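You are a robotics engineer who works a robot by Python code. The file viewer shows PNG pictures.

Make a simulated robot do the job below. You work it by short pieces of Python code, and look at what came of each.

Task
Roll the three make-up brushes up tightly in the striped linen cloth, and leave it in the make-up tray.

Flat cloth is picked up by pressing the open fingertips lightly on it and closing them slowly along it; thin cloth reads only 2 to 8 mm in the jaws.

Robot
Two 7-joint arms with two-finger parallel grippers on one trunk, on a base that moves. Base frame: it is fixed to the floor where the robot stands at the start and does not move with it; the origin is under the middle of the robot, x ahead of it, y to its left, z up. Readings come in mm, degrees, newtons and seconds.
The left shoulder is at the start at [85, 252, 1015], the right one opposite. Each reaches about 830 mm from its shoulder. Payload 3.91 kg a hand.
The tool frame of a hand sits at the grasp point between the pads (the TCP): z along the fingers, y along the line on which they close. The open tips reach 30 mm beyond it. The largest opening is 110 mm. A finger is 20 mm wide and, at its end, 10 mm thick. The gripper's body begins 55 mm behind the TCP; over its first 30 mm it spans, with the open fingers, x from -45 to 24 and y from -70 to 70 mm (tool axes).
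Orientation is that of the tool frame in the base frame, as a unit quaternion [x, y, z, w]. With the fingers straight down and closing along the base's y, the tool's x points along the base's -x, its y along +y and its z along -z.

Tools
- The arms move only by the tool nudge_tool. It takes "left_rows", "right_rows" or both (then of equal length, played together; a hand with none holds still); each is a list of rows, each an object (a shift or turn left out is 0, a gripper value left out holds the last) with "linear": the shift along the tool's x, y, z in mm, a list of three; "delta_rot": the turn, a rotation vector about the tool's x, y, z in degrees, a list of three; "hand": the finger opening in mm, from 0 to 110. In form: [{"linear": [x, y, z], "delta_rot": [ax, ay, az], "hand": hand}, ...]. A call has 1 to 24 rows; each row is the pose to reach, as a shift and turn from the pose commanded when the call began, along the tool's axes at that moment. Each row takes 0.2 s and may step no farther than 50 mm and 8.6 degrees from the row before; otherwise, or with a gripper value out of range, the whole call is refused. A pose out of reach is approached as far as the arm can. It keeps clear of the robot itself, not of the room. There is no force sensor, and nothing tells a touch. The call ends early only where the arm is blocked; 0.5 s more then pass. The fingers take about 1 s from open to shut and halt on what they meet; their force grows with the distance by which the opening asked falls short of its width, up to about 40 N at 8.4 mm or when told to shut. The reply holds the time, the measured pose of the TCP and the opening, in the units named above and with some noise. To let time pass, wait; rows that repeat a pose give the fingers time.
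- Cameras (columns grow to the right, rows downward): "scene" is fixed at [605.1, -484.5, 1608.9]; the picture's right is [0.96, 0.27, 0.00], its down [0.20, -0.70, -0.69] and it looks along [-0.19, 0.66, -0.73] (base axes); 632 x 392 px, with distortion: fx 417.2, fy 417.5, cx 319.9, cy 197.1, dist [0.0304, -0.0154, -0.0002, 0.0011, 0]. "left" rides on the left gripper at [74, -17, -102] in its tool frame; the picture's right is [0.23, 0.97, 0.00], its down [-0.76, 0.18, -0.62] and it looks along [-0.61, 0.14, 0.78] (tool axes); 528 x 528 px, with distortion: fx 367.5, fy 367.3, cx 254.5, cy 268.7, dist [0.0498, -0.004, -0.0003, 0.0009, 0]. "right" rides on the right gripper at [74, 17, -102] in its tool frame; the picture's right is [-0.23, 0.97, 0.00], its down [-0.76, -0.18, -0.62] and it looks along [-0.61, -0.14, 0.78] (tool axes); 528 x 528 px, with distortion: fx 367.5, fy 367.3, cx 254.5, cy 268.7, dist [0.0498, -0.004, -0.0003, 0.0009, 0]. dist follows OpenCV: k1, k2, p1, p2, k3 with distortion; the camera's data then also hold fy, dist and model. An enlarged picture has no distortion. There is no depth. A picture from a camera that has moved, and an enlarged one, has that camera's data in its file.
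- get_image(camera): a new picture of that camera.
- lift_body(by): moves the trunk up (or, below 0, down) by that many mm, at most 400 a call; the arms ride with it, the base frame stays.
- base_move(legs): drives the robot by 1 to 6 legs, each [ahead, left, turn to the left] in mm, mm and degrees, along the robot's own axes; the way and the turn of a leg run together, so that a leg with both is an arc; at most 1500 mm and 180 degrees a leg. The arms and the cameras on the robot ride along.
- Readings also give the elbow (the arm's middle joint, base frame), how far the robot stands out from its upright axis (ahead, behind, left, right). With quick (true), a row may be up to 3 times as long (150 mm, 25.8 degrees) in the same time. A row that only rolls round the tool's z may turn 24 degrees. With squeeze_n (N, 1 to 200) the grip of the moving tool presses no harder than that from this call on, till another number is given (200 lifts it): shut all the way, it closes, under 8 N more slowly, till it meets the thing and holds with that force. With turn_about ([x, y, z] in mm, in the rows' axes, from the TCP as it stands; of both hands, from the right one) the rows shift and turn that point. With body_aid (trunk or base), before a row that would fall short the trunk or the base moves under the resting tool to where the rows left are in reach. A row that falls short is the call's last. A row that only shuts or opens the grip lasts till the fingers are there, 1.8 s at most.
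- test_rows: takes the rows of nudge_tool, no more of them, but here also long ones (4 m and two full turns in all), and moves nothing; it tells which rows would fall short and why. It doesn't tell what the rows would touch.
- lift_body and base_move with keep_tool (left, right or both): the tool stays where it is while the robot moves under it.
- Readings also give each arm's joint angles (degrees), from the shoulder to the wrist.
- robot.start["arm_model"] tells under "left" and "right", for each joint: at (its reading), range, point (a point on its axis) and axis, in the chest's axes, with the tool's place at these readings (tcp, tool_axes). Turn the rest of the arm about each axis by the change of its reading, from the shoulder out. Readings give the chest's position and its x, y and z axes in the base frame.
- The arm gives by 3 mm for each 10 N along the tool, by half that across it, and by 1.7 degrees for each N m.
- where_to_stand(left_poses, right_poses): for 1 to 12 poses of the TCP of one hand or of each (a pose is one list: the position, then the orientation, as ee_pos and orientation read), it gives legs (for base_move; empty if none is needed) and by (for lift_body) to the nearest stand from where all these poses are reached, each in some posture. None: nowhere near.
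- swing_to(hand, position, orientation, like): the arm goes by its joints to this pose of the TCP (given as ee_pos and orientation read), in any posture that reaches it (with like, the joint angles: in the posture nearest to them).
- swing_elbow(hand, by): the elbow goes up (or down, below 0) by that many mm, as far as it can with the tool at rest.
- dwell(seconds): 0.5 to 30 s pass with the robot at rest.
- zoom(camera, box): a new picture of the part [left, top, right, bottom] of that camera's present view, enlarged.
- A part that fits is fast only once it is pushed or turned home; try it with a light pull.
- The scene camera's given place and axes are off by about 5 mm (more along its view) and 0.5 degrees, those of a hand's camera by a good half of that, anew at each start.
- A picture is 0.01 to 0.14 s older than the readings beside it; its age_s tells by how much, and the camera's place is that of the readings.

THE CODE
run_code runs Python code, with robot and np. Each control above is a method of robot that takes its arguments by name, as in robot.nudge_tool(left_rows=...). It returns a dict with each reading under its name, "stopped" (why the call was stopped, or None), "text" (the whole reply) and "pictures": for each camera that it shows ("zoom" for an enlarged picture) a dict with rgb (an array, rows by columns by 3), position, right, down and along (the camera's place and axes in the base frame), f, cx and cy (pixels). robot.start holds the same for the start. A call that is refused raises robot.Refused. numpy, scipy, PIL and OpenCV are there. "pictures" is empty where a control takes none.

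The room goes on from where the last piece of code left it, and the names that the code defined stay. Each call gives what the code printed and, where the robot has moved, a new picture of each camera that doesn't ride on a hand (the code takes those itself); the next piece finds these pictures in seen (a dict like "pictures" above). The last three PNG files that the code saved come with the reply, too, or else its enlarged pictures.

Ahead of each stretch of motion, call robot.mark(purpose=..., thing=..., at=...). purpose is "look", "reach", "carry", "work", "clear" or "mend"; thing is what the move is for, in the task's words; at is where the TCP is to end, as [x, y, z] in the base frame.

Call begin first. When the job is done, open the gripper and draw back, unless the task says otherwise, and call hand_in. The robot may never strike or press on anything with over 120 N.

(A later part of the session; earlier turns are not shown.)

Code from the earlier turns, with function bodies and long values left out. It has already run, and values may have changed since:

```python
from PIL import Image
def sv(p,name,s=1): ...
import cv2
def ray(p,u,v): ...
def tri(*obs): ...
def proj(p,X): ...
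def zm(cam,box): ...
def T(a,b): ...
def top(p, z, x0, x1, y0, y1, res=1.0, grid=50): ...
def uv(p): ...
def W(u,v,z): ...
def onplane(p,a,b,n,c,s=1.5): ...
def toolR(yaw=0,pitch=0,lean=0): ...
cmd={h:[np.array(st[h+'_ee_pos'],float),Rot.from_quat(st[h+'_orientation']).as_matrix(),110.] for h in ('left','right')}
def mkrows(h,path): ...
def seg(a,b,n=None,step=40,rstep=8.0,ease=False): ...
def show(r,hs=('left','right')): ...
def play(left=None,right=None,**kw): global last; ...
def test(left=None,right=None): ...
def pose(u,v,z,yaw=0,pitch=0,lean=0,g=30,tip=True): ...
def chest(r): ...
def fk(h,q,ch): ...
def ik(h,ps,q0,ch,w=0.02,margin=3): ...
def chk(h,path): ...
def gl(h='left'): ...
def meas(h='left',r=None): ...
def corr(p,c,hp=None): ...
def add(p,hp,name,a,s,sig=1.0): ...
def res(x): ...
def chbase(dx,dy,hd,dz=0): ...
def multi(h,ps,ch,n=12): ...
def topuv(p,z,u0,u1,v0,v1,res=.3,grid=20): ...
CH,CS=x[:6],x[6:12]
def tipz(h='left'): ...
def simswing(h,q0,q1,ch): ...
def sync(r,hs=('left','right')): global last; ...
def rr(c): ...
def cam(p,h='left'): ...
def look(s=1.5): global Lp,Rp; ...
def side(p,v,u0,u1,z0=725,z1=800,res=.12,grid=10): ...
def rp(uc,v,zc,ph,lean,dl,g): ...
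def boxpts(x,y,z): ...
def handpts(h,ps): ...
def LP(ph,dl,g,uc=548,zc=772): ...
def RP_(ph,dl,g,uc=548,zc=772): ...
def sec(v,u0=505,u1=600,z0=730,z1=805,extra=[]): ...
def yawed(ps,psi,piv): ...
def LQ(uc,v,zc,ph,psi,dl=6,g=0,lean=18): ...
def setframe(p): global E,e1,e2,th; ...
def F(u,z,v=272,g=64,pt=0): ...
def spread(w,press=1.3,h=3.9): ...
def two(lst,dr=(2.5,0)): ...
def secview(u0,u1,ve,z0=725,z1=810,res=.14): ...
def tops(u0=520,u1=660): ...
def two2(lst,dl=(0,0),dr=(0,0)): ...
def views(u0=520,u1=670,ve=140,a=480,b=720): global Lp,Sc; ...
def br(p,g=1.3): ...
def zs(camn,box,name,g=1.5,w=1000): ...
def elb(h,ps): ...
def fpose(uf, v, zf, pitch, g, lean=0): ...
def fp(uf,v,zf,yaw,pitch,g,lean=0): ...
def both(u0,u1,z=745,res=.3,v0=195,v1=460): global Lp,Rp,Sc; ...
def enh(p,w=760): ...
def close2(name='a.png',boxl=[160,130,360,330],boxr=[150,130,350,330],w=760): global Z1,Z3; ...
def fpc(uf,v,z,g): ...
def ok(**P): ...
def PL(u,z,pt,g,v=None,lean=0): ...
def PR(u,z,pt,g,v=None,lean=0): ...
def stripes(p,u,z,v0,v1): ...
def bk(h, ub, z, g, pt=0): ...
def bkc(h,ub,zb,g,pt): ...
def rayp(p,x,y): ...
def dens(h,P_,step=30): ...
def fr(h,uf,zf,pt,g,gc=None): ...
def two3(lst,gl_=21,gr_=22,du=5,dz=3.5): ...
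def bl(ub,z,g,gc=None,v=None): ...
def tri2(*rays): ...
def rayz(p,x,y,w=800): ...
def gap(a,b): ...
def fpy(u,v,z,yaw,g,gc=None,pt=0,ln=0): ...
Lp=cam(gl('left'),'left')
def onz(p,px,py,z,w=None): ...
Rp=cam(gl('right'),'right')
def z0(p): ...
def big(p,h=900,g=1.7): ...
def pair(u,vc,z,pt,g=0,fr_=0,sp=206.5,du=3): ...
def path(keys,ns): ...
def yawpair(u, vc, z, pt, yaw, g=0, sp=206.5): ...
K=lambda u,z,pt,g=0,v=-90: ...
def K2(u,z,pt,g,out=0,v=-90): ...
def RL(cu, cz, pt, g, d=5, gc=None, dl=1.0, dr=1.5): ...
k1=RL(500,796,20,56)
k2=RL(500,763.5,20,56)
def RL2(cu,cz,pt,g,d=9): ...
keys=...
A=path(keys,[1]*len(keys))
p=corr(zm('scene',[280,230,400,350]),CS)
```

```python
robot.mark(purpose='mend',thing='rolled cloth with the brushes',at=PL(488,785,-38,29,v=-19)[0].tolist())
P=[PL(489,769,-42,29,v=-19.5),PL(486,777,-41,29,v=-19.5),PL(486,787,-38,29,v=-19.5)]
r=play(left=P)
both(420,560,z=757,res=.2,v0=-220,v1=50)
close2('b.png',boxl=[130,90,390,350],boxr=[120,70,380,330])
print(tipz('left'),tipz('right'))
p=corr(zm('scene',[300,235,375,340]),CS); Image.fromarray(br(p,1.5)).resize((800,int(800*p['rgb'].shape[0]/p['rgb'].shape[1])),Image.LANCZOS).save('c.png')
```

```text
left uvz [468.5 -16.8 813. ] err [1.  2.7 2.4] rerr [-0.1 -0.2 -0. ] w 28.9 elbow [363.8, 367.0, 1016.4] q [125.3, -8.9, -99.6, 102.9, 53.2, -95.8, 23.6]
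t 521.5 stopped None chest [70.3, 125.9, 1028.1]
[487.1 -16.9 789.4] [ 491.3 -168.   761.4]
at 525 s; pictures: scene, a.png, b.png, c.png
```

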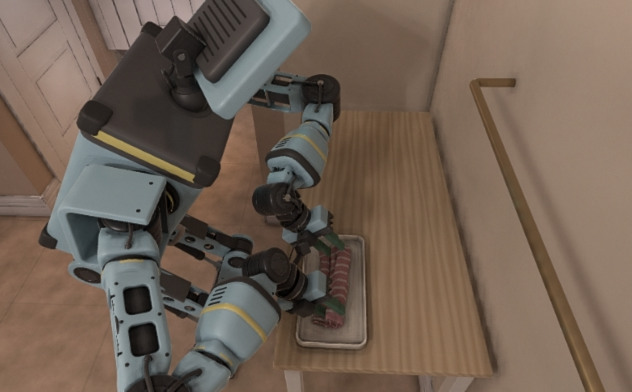

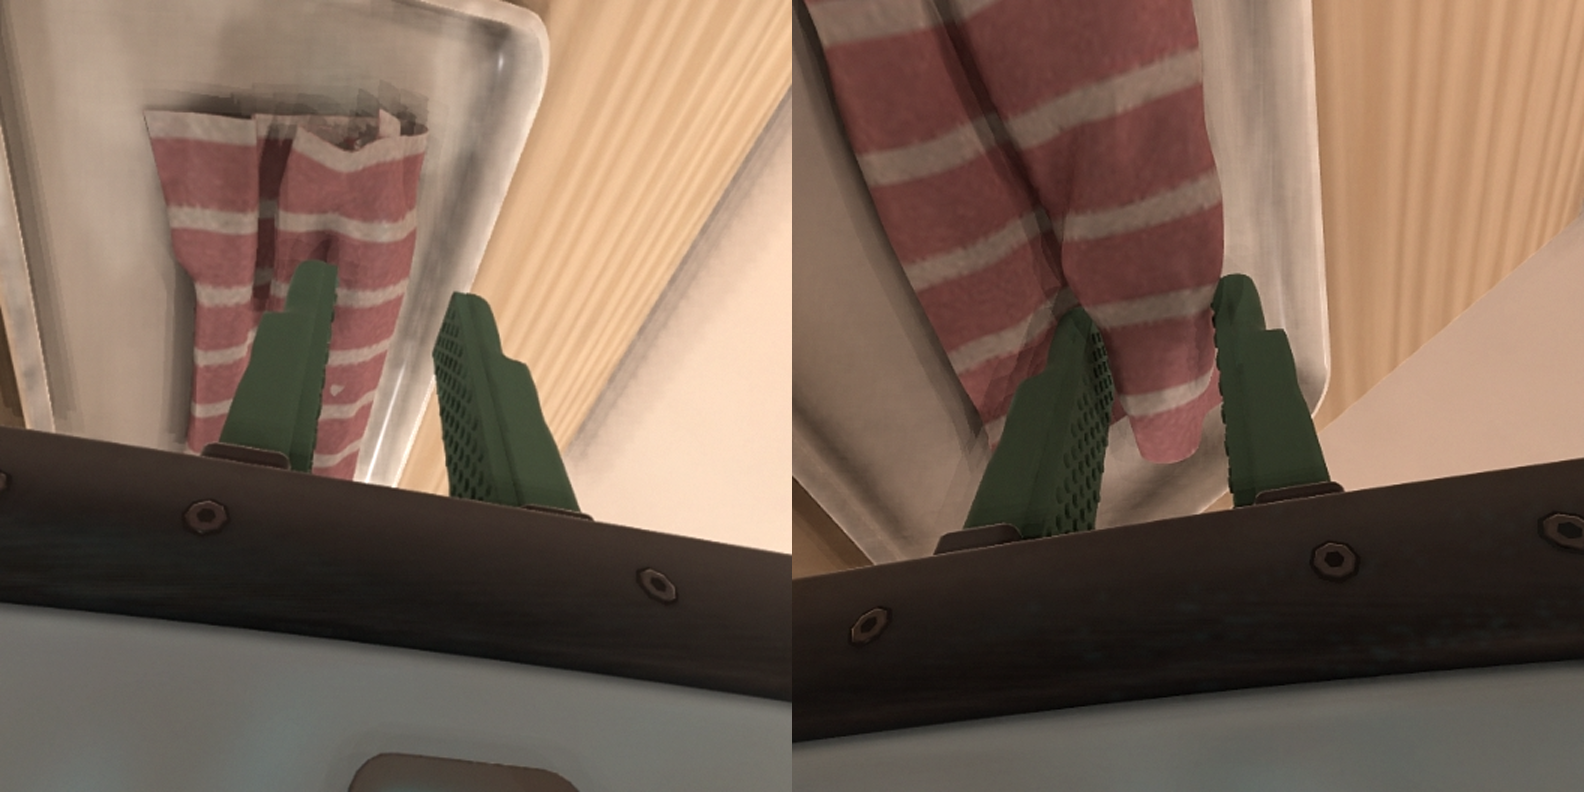

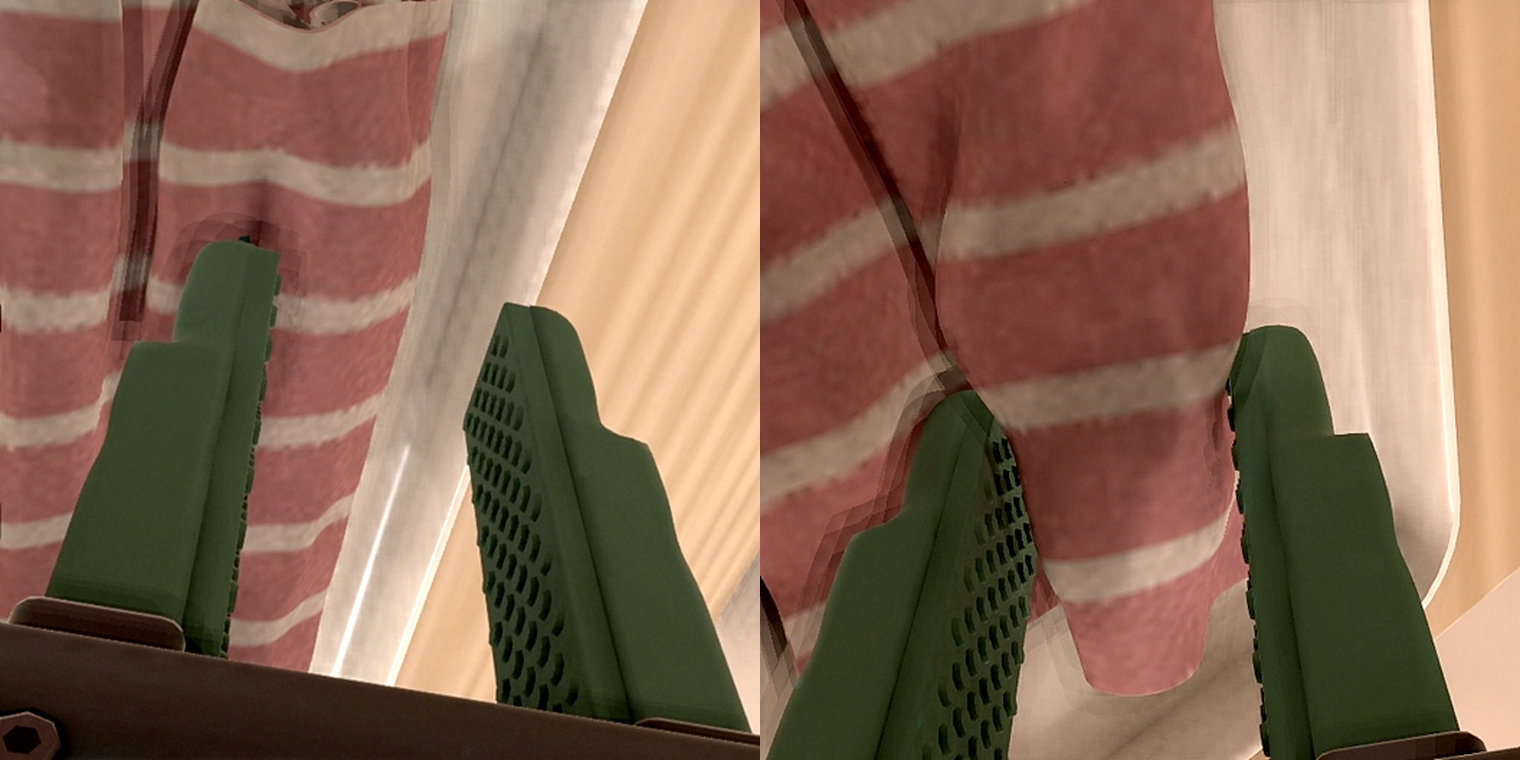

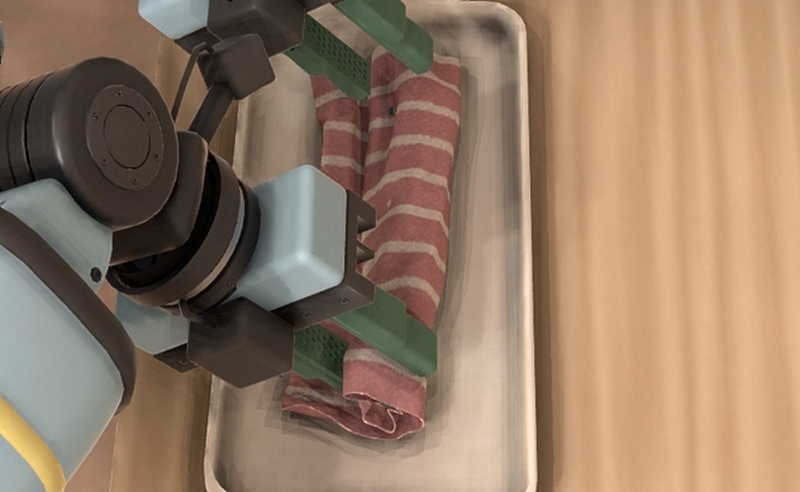

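```python
p=corr(zm('scene',[315,238,365,288]),CS)
a=np.array(Image.fromarray(br(p,1.7)).resize((900,int(900*p['rgb'].shape[0]/p['rgb'].shape[1])),Image.LANCZOS)); Image.fromarray(a).save('a.png')
p2=corr(zm('scene',[305,238,365,335]),CS)
Image.fromarray(cv2.convertScaleAbs(np.hstack([topuv(p2,752,420,560,-220,50,.25,10),topuv(Lp,752,420,560,-220,50,.25,10),topuv(Rp,752,420,560,-220,50,.25,10)]),alpha=1.4)).save('b.png')
Z1=zm('left',[150,50,310,210]); Image.fromarray(enh(Z1,1000)).save('c.png')
```

```text
at 525 s; pictures: a.png, b.png, c.png
```

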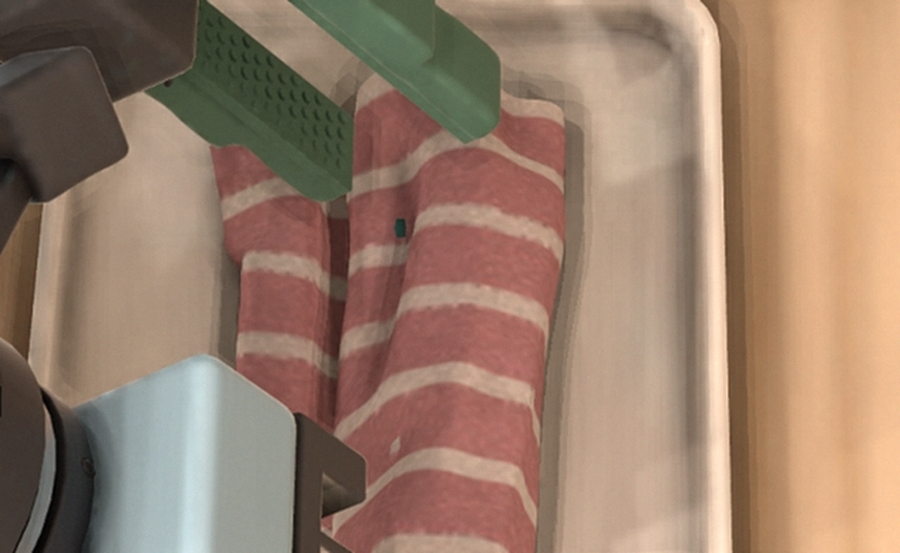

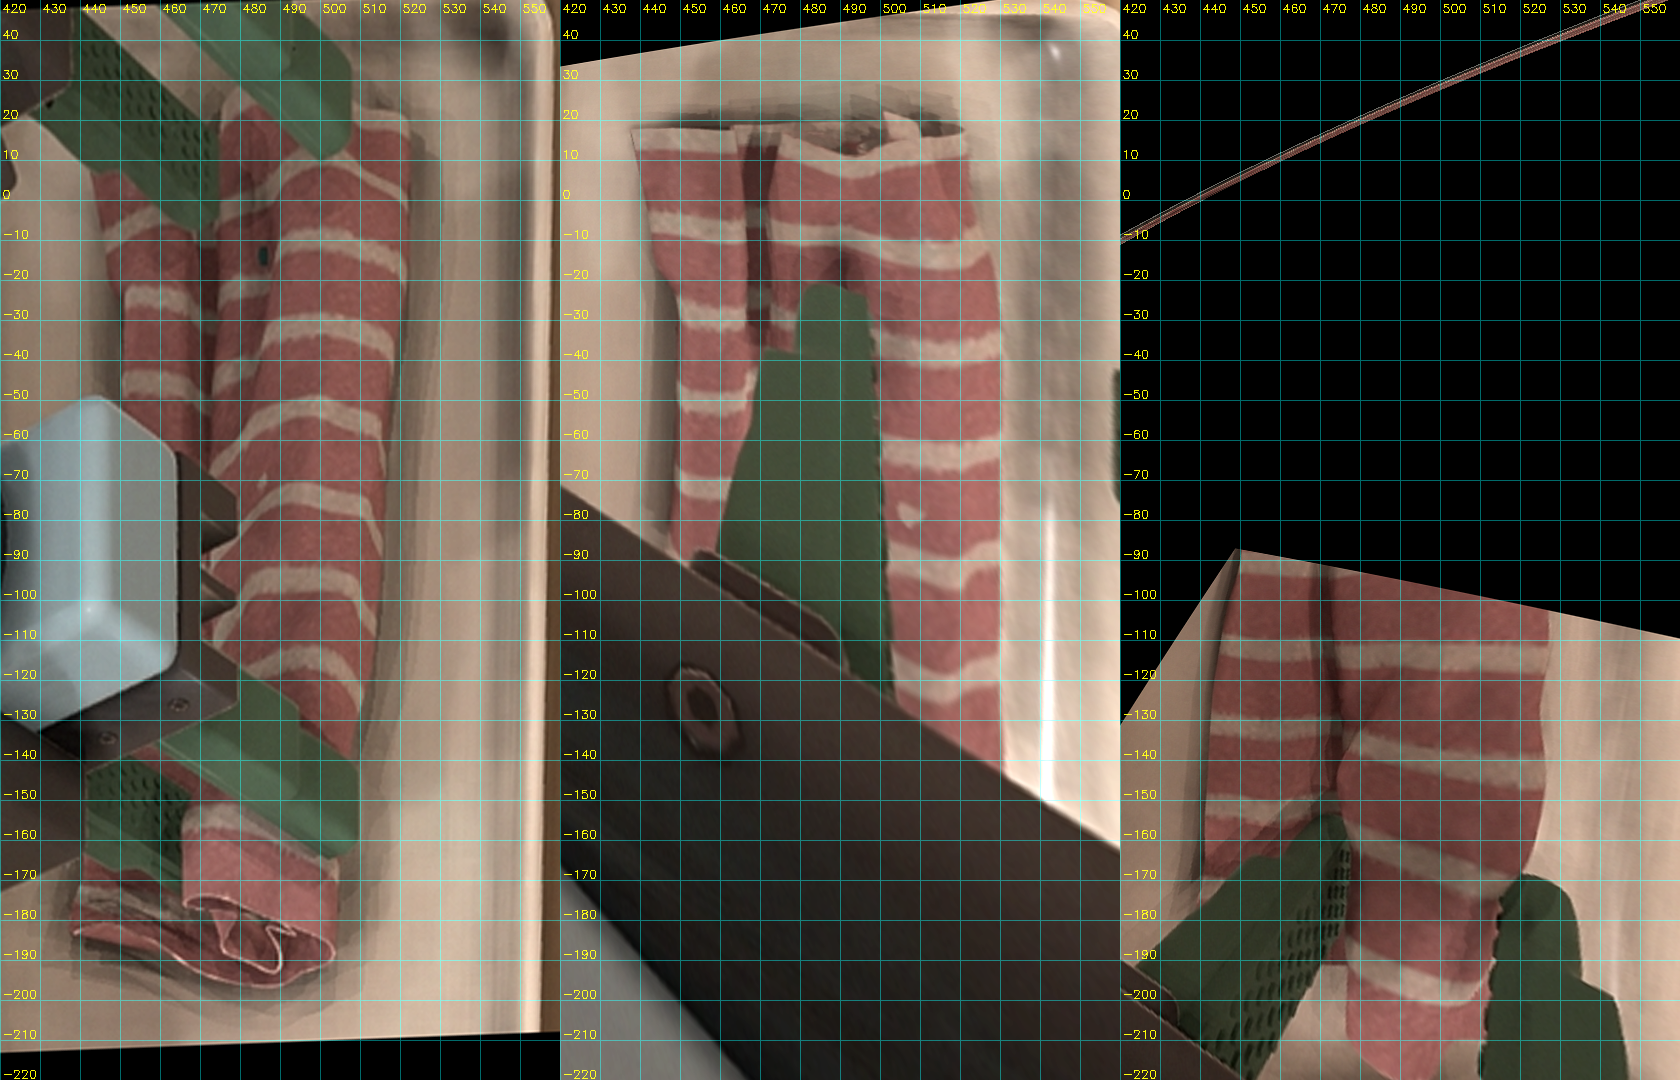

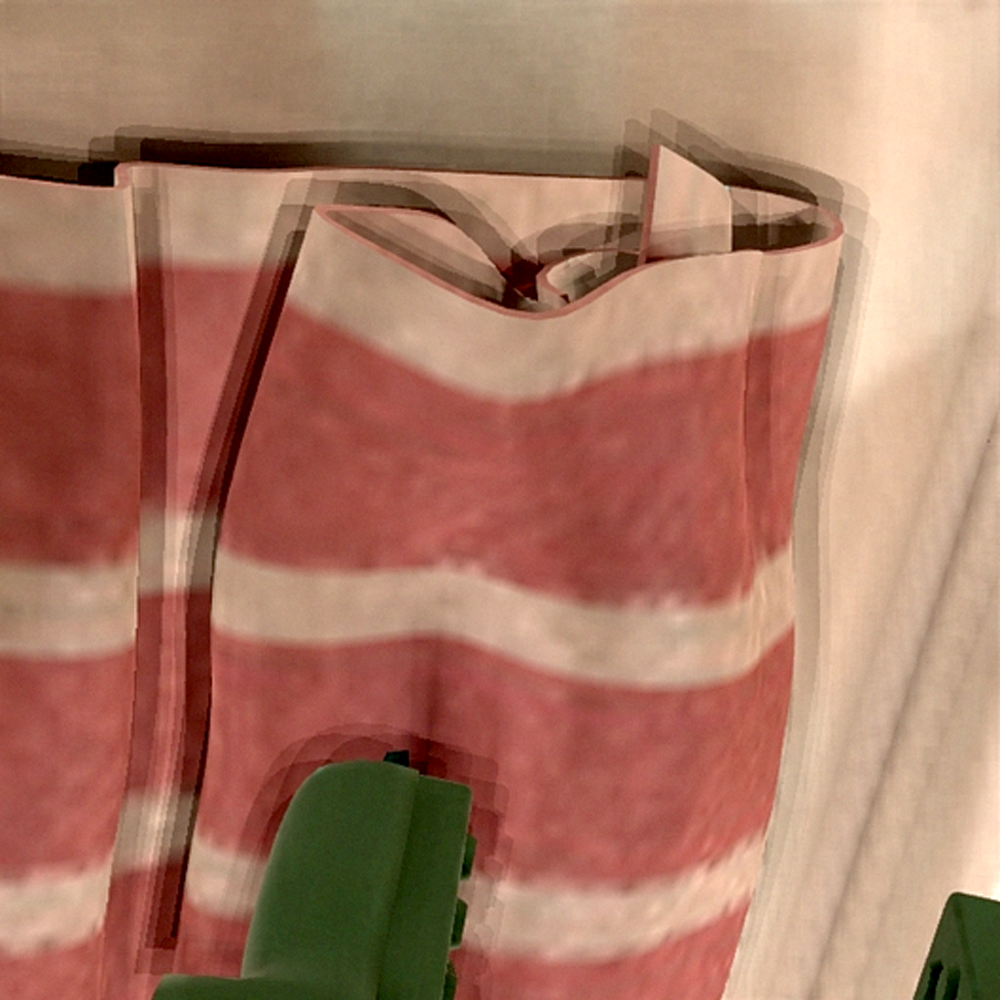

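```python
VL=11.5
k1=bkc('left',526,785,58,20); k2=bkc('left',525.5,748.5,58,20)
robot.mark(purpose='reach',thing='rolled cloth with the brushes',at=k2[0].tolist())
P=seg(cmd['left'],k1,8,ease=False)+seg(k1,k2,4,ease=True)
print(min(gap(a,cmd['right']) for a in P))
if ok(left=P): r=play(left=P)
Lp=cam(gl('left'),'left')
Z1=zm('left',[140,110,380,350]); Image.fromarray(enh(Z1,1000)).save('a.png')
print(tipz('left'))
p=corr(zm('scene',[300,225,380,340]),CS); Image.fromarray(br(p,1.5)).resize((800,int(800*p['rgb'].shape[0]/p['rgb'].shape[1])),Image.LANCZOS).save('c.png')
```

```text
21.3
left uvz [508.7  14.5 787.1] err [0.2 3.  0.5] rerr [-0.1  0.2 -0. ] w 57.6 elbow [359.1, 384.0, 959.0] q [114.5, -5.9, -83.1, 63.7, 96.4, -99.1, -18.8]
t 528.1 stopped None chest [69.8, 126.3, 1026.0]
[498.3  14.4 758.9]
at 528 s; pictures: scene, a.png, c.png
```

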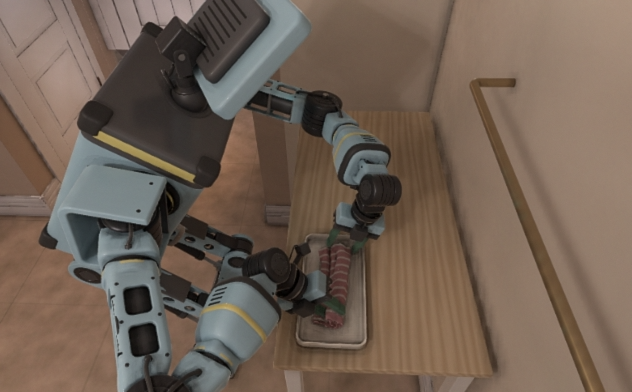

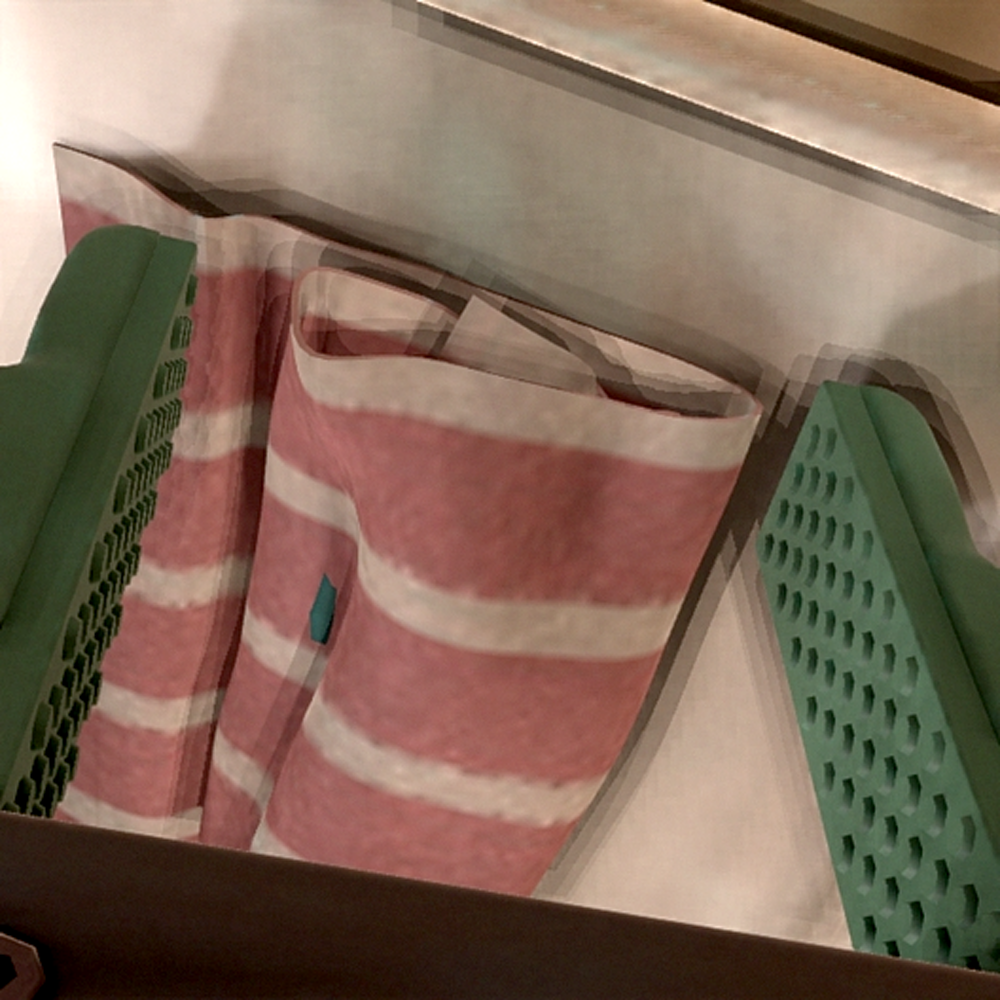

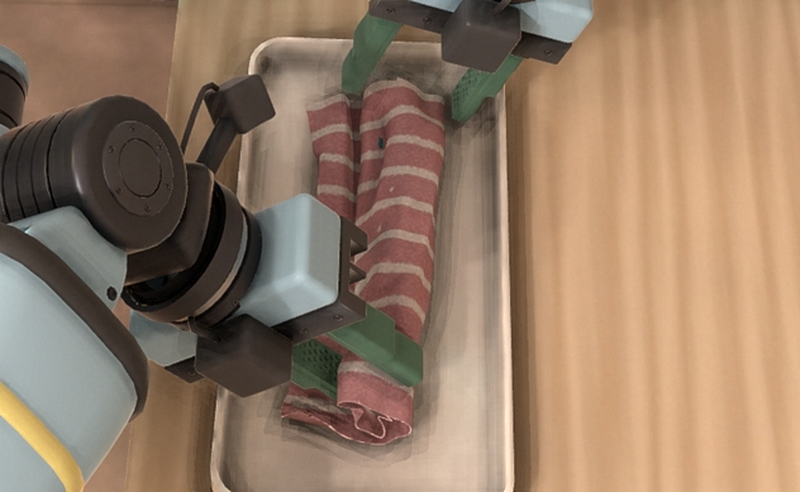

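```python
VL=9.8
robot.mark(purpose='work',thing='rolled cloth with the brushes',at=bkc('left',499,748,2,18)[0].tolist())
P=[bkc('left',ub,747.2,g,18) for ub,g in ((523,52),(519,44),(515,36),(511,28),(507,20))]
r=play(left=P,squeeze_n=12)
Z1=zm('left',[140,110,380,350]); Image.fromarray(enh(Z1,1000)).save('a.png')
print(tipz('left'))
p=corr(zm('scene',[300,225,380,340]),CS); Image.fromarray(br(p,1.5)).resize((800,int(800*p['rgb'].shape[0]/p['rgb'].shape[1])),Image.LANCZOS).save('c.png')
```

```text
left uvz [506.7  11.3 779.9] err [-0.1  1.5  1.1] rerr [0.1 0.1 0. ] w 30.0 elbow [361.3, 383.9, 957.8] q [114.1, -5.6, -83.9, 65.4, 94.4, -97.7, -17.7]
t 529.9 stopped None chest [69.7, 126.2, 1026.0]
[497.4  11.4 751.4]
at 530 s; pictures: scene, a.png, c.png
```

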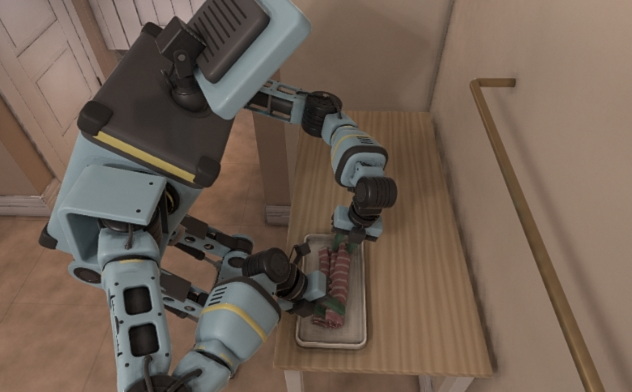

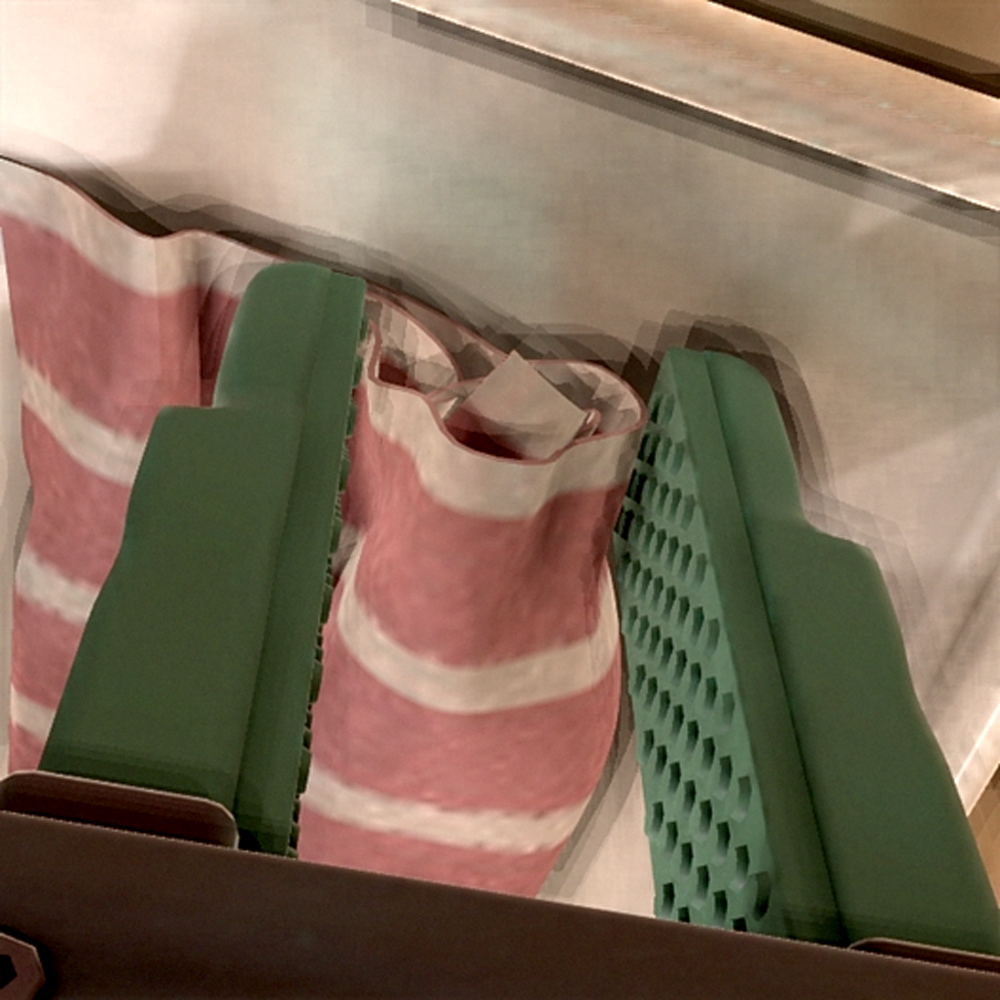

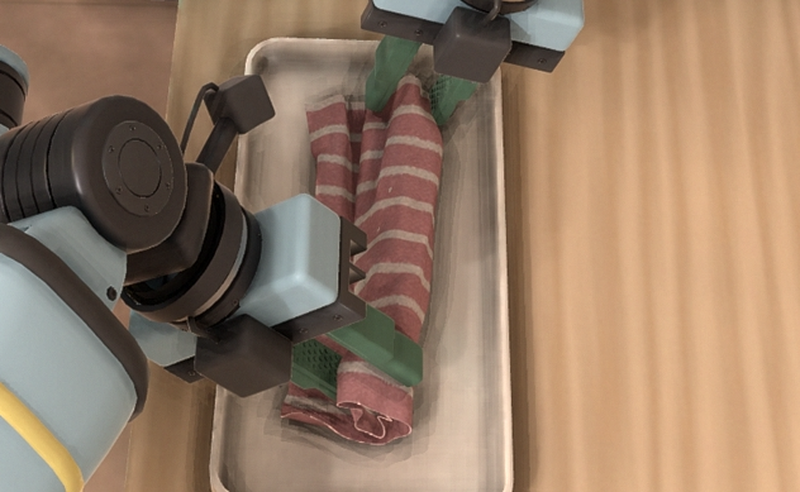

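```python
P=[PL(497.5,751.6,18,20),PL(497.5,750.3,18,12),PL(497.5,749.2,18,0),PL(497.5,748.8,18,0),PL(497.5,748.8,18,0)]
r=play(left=P,squeeze_n=12)
Z1=zm('left',[140,110,380,350]); Image.fromarray(enh(Z1,1000)).save('a.png')
print(tipz('left'))
p=corr(zm('scene',[300,225,380,340]),CS); Image.fromarray(br(p,1.5)).resize((1000,int(1000*p['rgb'].shape[0]/p['rgb'].shape[1])),Image.LANCZOS).save('c.png')
```

```text
left uvz [506.5  12.6 777.8] err [-0.3  2.8  0.5] rerr [-0.2  0.2 -0. ] w 4.4 elbow [357.0, 386.7, 953.9] q [113.8, -5.6, -83.9, 65.5, 94.3, -97.6, -17.7]
t 531.6 stopped None chest [69.7, 126.2, 1026.0]
[497.1  12.5 749.3]
at 532 s; pictures: scene, a.png, c.png
```

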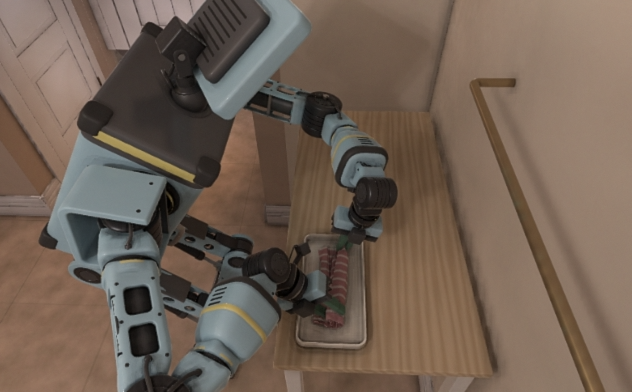

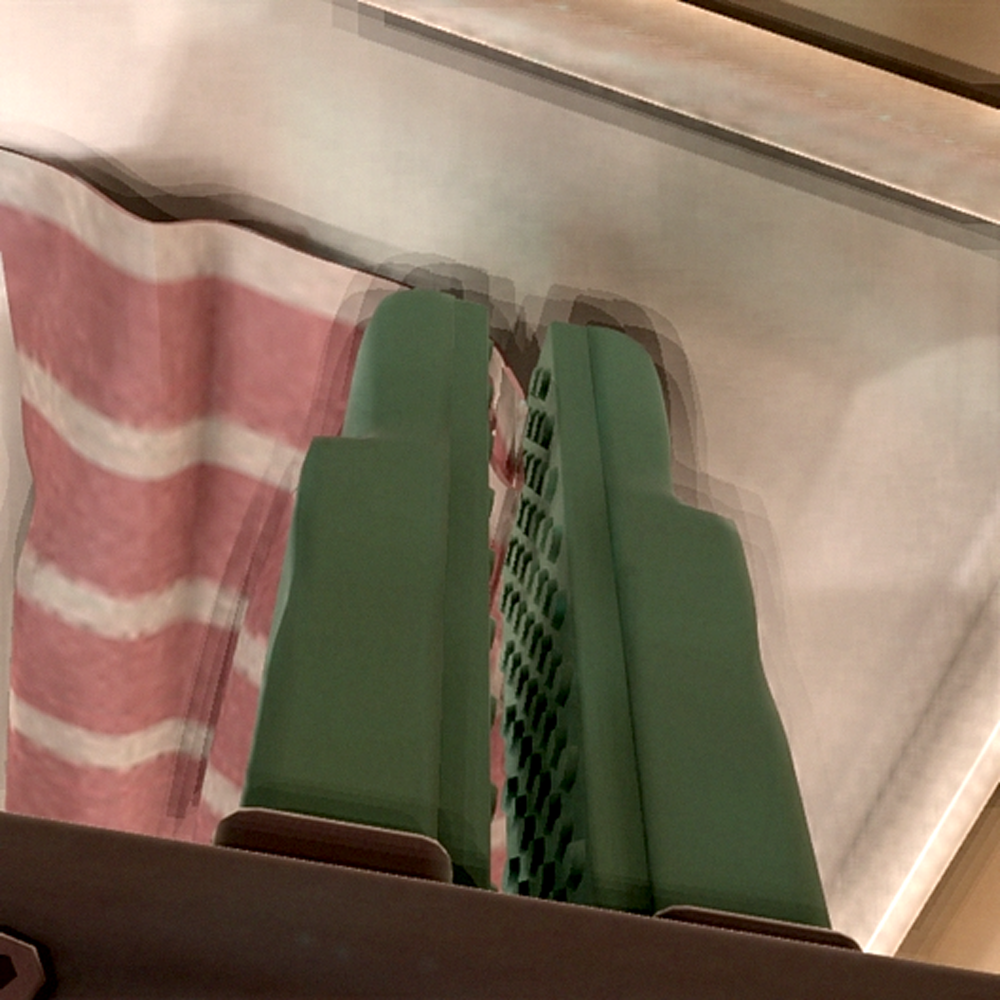

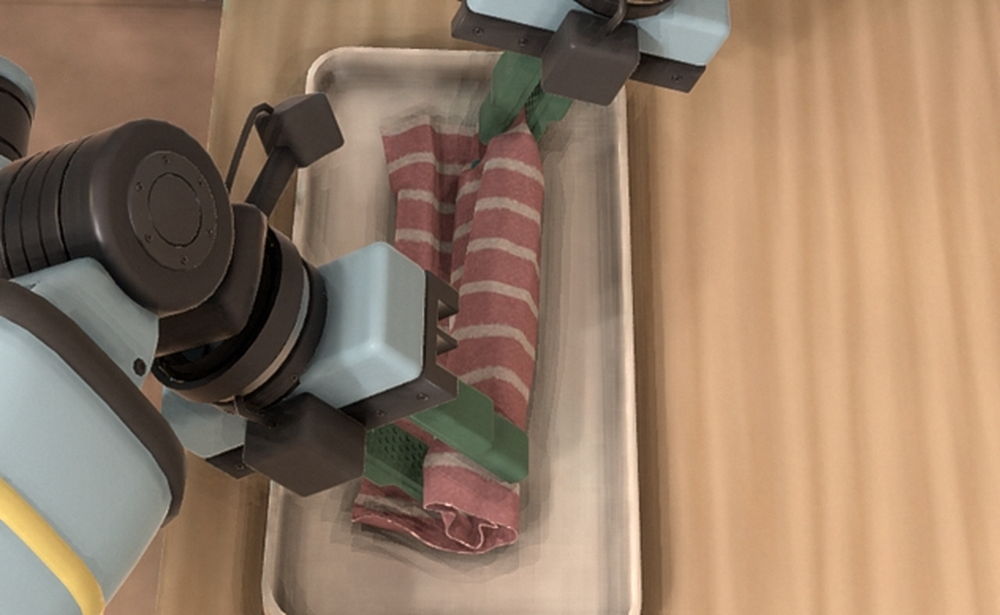

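```python
VR=-193
k=[PR(500,769.5,-40,50,v=-169.5),PR(487,771,-38,50,v=-175),PR(478,790,-26,54,v=-187)]
k4=bkc('right',513,778,56,18)
robot.mark(purpose='reach',thing='rolled cloth with the brushes',at=bkc('right',511,748,56,18)[0].tolist())
P=[k[0]]+seg(k[0],k[1],2)+seg(k[1],k[2],2)
if ok(right=P): r=play(right=P)
p=corr(zm('scene',[305,240,375,340]),CS); Image.fromarray(br(p,1.5)).resize((1000,int(1000*p['rgb'].shape[0]/p['rgb'].shape[1])),Image.LANCZOS).save('c.png')
Rp=cam(gl('right'),'right')
Image.fromarray(cv2.convertScaleAbs(np.hstack([topuv(p,755,420,560,-220,50,.25,10),topuv(Rp,755,420,560,-220,50,.25,10)]),alpha=1.4)).save('b.png')
```

```text
right uvz [ 466.6 -185.9  817.7] err [1.8 1.1 0.7] rerr [-0.1  2.7  0.2] w 54.2 elbow [338.4, -387.8, 1006.5] q [121.1, 72.0, -91.2, 138.4, -116.1, 78.5, -21.7]
t 533.2 stopped None chest [69.9, 126.2, 1026.0]
at 534 s; pictures: scene, c.png, b.png
```

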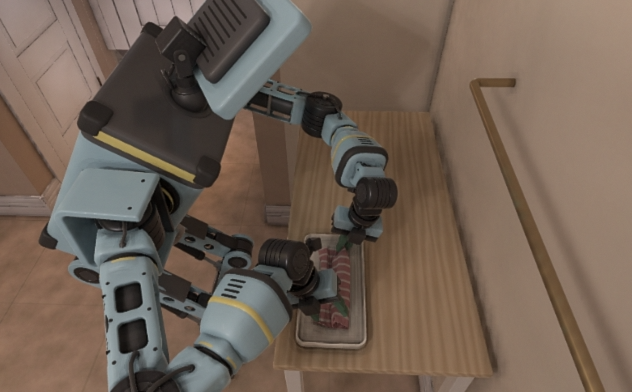

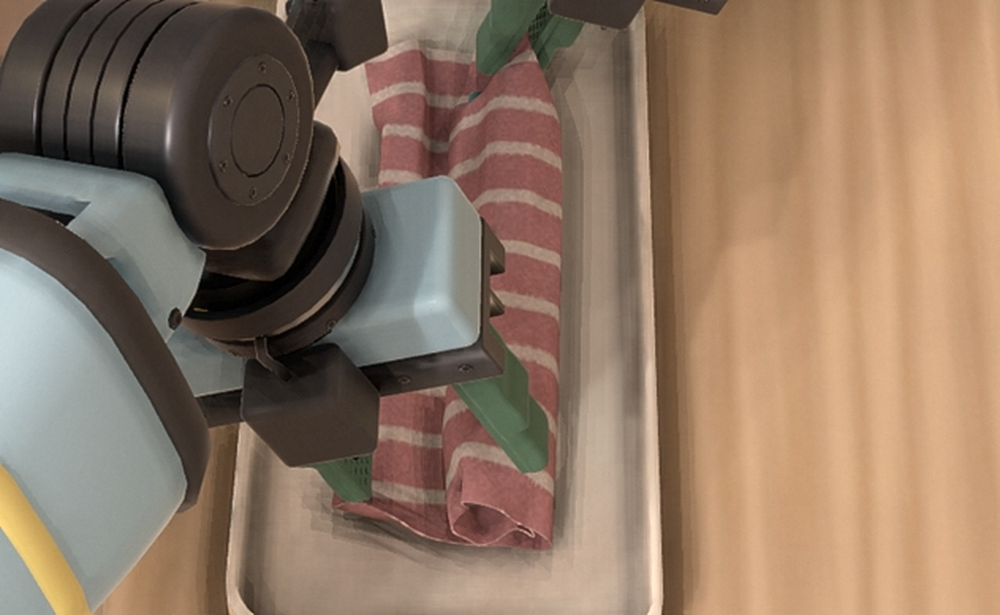

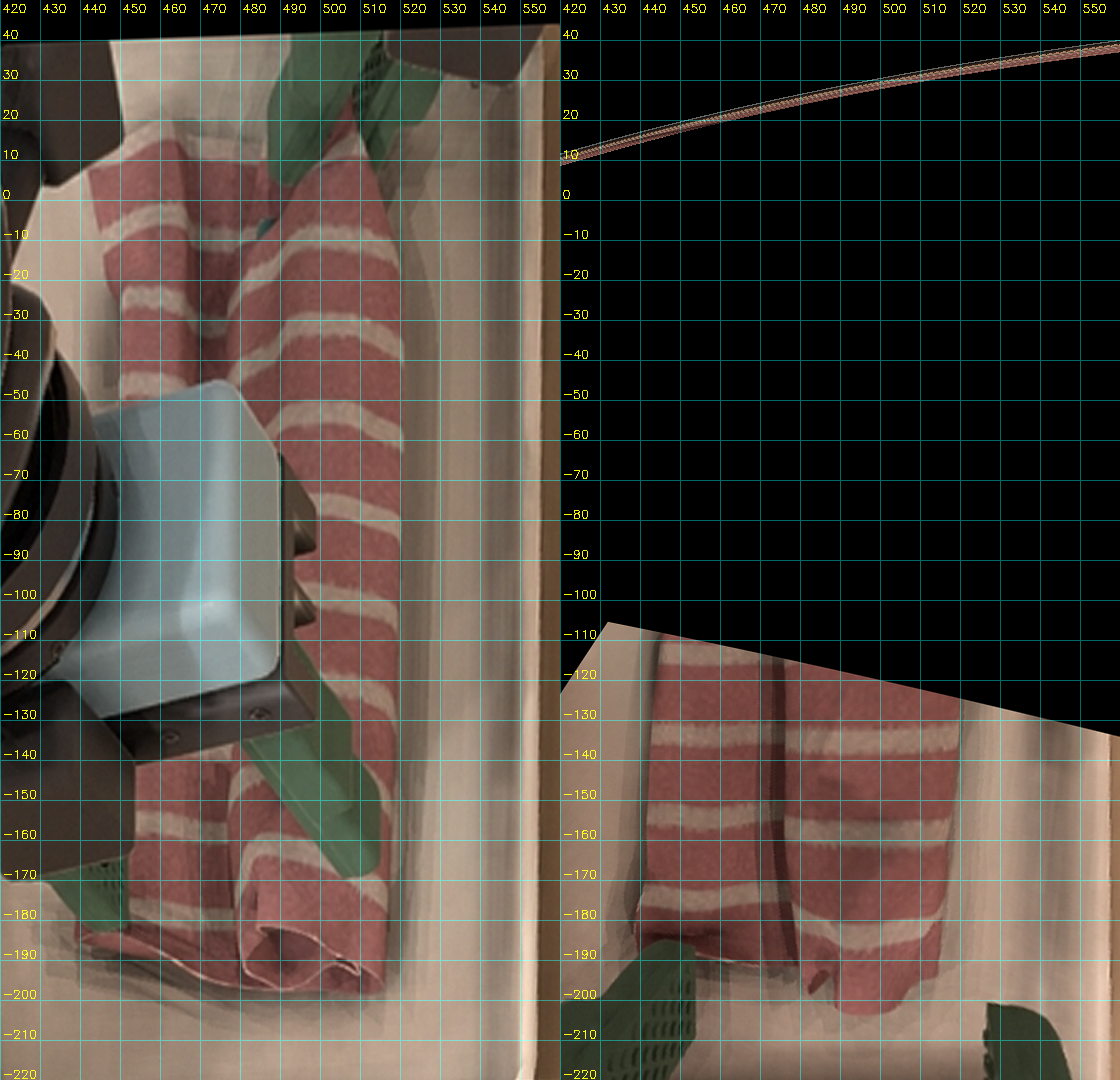

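```python
pm,Rm=meas('right'); cmd['right']=[np.array(pm),np.array(Rm),54]
VR=-191.5
k4=bkc('right',520,782,52,18); k5=bkc('right',520,749,52,18)
P=seg(cmd['right'],k4,7)+seg(k4,k5,4,ease=True)
if ok(right=P): r=play(right=P)
print(tipz('right'))
Z3=zm('right',[130,110,370,350]); Image.fromarray(enh(Z3,1000)).save('a.png')
p=corr(zm('scene',[305,240,375,340]),CS); Image.fromarray(br(p,1.5)).resize((1000,int(1000*p['rgb'].shape[0]/p['rgb'].shape[1])),Image.LANCZOS).save('c.png')
```

```text
right uvz [ 503.8 -191.1  784. ] err [-0.7  0.4 -1.6] rerr [0.1 0.  0.1] w 52.1 elbow [417.1, -311.2, 1000.8] q [121.7, 52.8, -94.4, 100.2, -80.0, 95.6, -43.2]
t 536.3 stopped None chest [69.7, 126.2, 1026.5]
[ 494.6 -191.1  755.5]
at 536 s; pictures: scene, a.png, c.png
```

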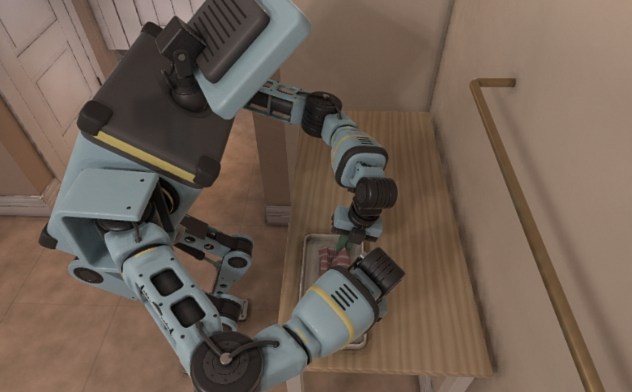

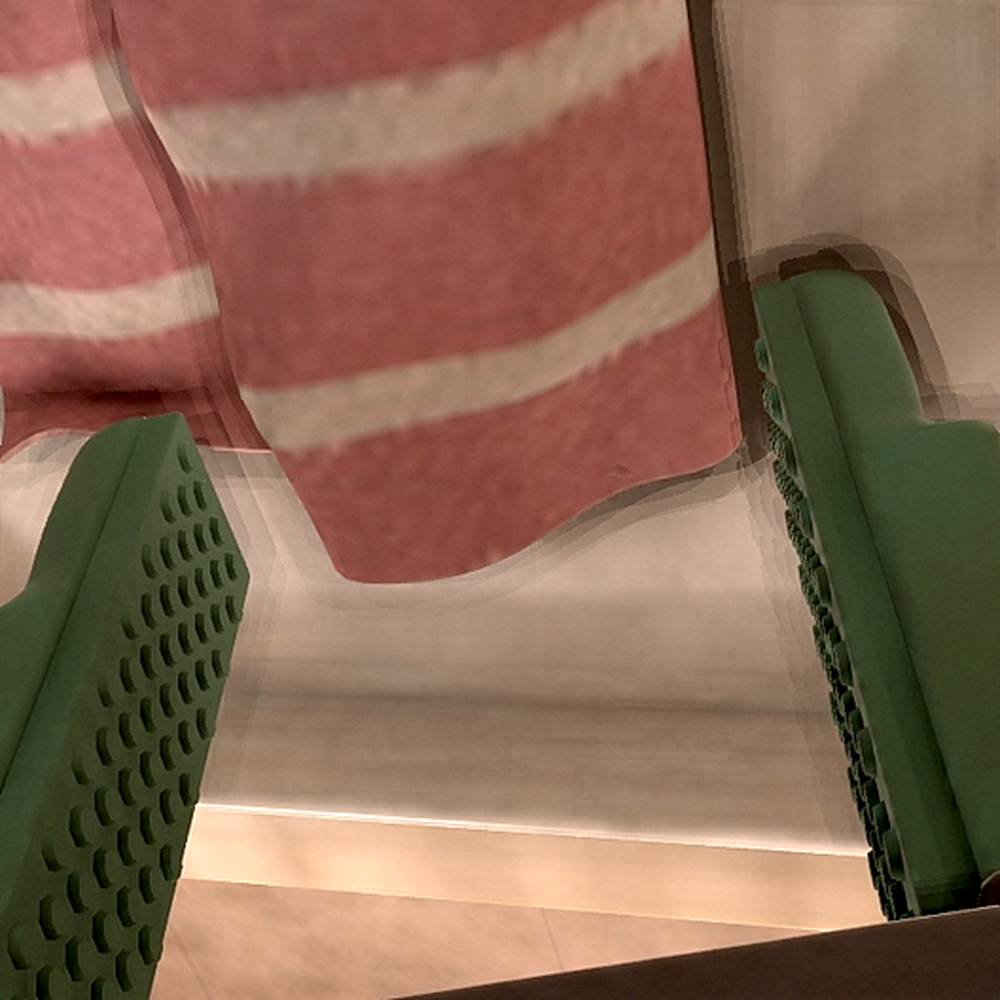

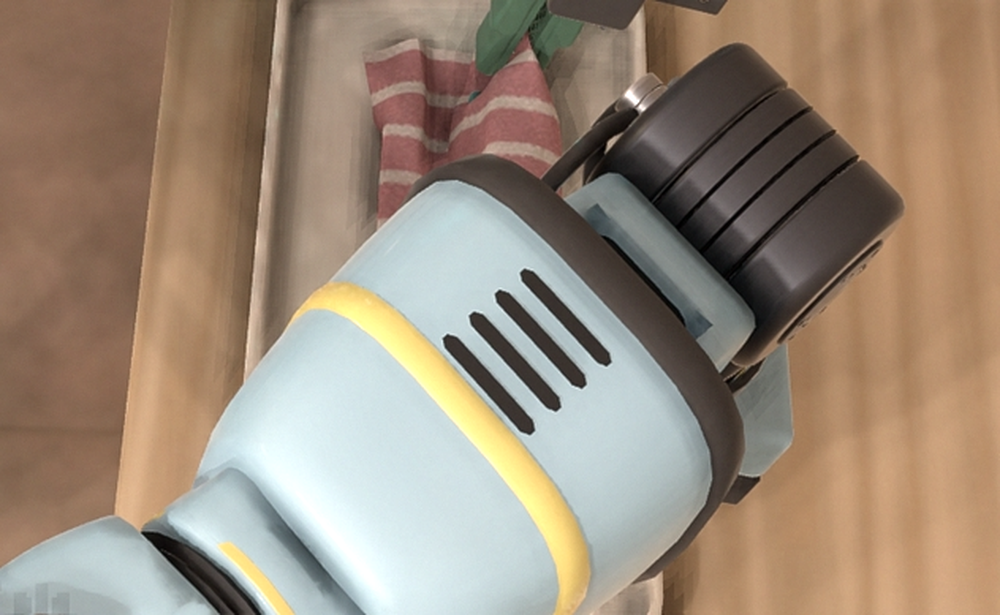

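```python
robot.mark(purpose='work',thing='rolled cloth with the brushes',at=PR(494,750,18,0)[0].tolist())
P=[bkc('right',ub,749.6,g,18) for ub,g in ((517,47),(514,41),(511,35),(508,29),(505,23),(502,17),(499,11))]+[PR(494,750.6,18,0),PR(494,750.3,18,0),PR(494,750.3,18,0)]
r=play(right=P,squeeze_n=12)
print(tipz('left'),tipz('right'))
close2('a.png',boxl=[140,110,380,350],boxr=[130,110,370,350])
# how far can the wrists turn from here?
def RP(cu,cz,pt,g=0,d=14,vl=9.8,vr=-191.5,dl=1.5,dr=-1.5):
    s,c=np.sin(np.radians(pt)),np.cos(np.radians(pt))
    return dict(left=pose(cu-d*s+dl,vl,cz-d*c,0,pt,0,g),right=pose(cu-d*s+dr,vr,cz-d*c,0,pt,0,g))
for cu,pt in ((490,-45),(490,-50),(500,-50),(505,-54),(480,-45),(480,-40)):
    A=path([RP(500,775,0),RP(cu,765,pt)],[3,8]); print(cu,pt,robot.test_rows(left_rows=mkrows('left',A['left']),right_rows=mkrows('right',A['right']))['text'][:200])
```

```text
right uvz [ 502.7 -191.   778.6] err [-0.6  0.5 -0.2] rerr [ 0.3 -0.  -0.2] w 3.6 elbow [415.3, -304.7, 997.2] q [121.0, 52.9, -94.4, 100.2, -80.3, 95.0, -42.9]
t 541.5 stopped None chest [69.7, 126.2, 1026.4]
[497.1  12.5 749.3] [ 493.4 -190.8  750.1]
490 -45 every row is in reach
490 -50 every row is in reach
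500 -50 every row is in reach
505 -54 right hand would fall short: row 11 (row 11: joint 5 at its end (1 is at the shoulder); short by 2.0 mm and 5.0 degrees; another posture of the arm reaches the last pose; with body_aid the robot looks
480 -45 every row is in reach
480 -40 every row is in reach
at 542 s; pictures: scene, a.png
```

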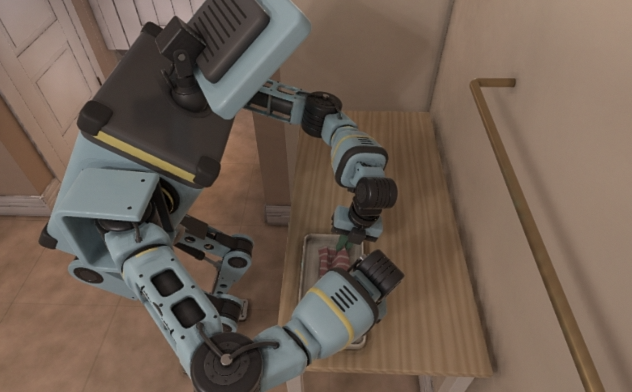

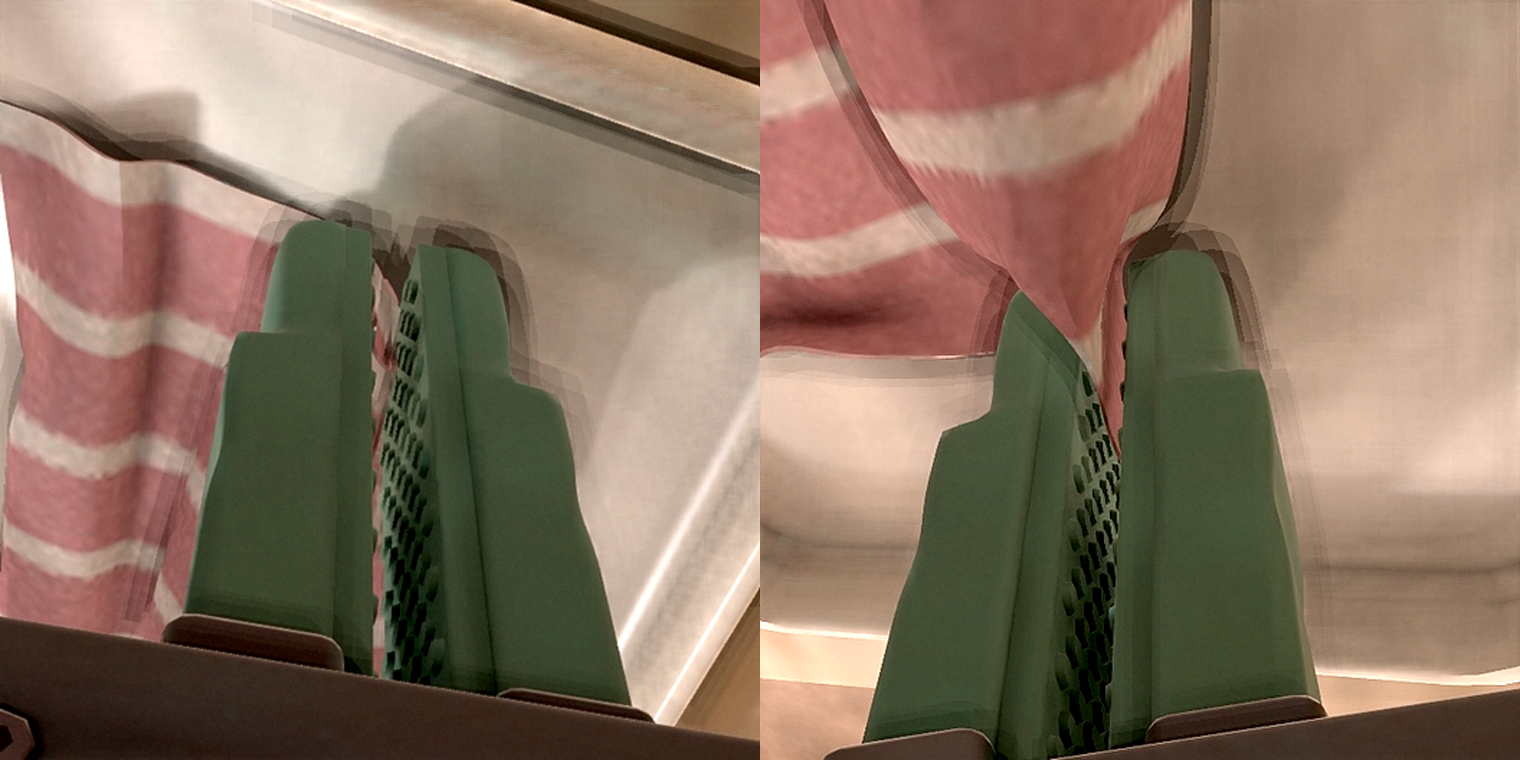

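```python
pts=(13,7,1,-5,-11,-17,-23,-29,-35,-40,-44,-47)
keys=[RP(500-10*(18-pt)/65,np.interp(pt,[-47,-20,5,18],[765,765.5,765,763]),pt,dl=1.5*(pt+47)/65,dr=-1.5*(pt+47)/65) for pt in pts]
A=path(keys,[1]*len(keys))
robot.mark(purpose='work',thing='rolled cloth with the brushes',at=keys[-1]['left'][0].tolist())
if ok(**A): r=play(**A)
both(420,560,z=757,res=.2,v0=-220,v1=50)
print(tipz('left'),tipz('right'))
p=corr(zm('scene',[300,230,380,345]),CS); Image.fromarray(br(p,1.5)).resize((1100,int(1100*p['rgb'].shape[0]/p['rgb'].shape[1])),Image.LANCZOS).save('c.png')
Image.fromarray(cv2.convertScaleAbs(np.hstack([topuv(p,755,420,560,-220,50,.25,10),topuv(Lp,748,420,560,-220,50,.25,10),topuv(Rp,748,420,560,-220,50,.25,10)]),alpha=1.4)).save('b.png')
```

```text
left uvz [478.6  11.8 778.2] err [0.3 2.  2.3] rerr [-0.3  0.2 -0.3] w 3.8 elbow [362.1, 383.4, 998.7] q [122.1, -6.1, -107.9, 107.5, 40.5, -96.4, 29.4]
right uvz [ 477.5 -190.9  774.2] err [-0.8  0.6 -1.7] rerr [ 0.1 -0.3 -0. ] w 3.4 elbow [311.8, -401.3, 979.9] q [106.2, 75.6, -99.1, 143.1, -163.3, 67.2, -4.5]
t 544.5 stopped None chest [68.7, 126.0, 1031.5]
[500.4  11.6 757.7] [ 499.5 -190.8  753.8]
at 545 s; pictures: scene, a.png, c.png, b.png
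```

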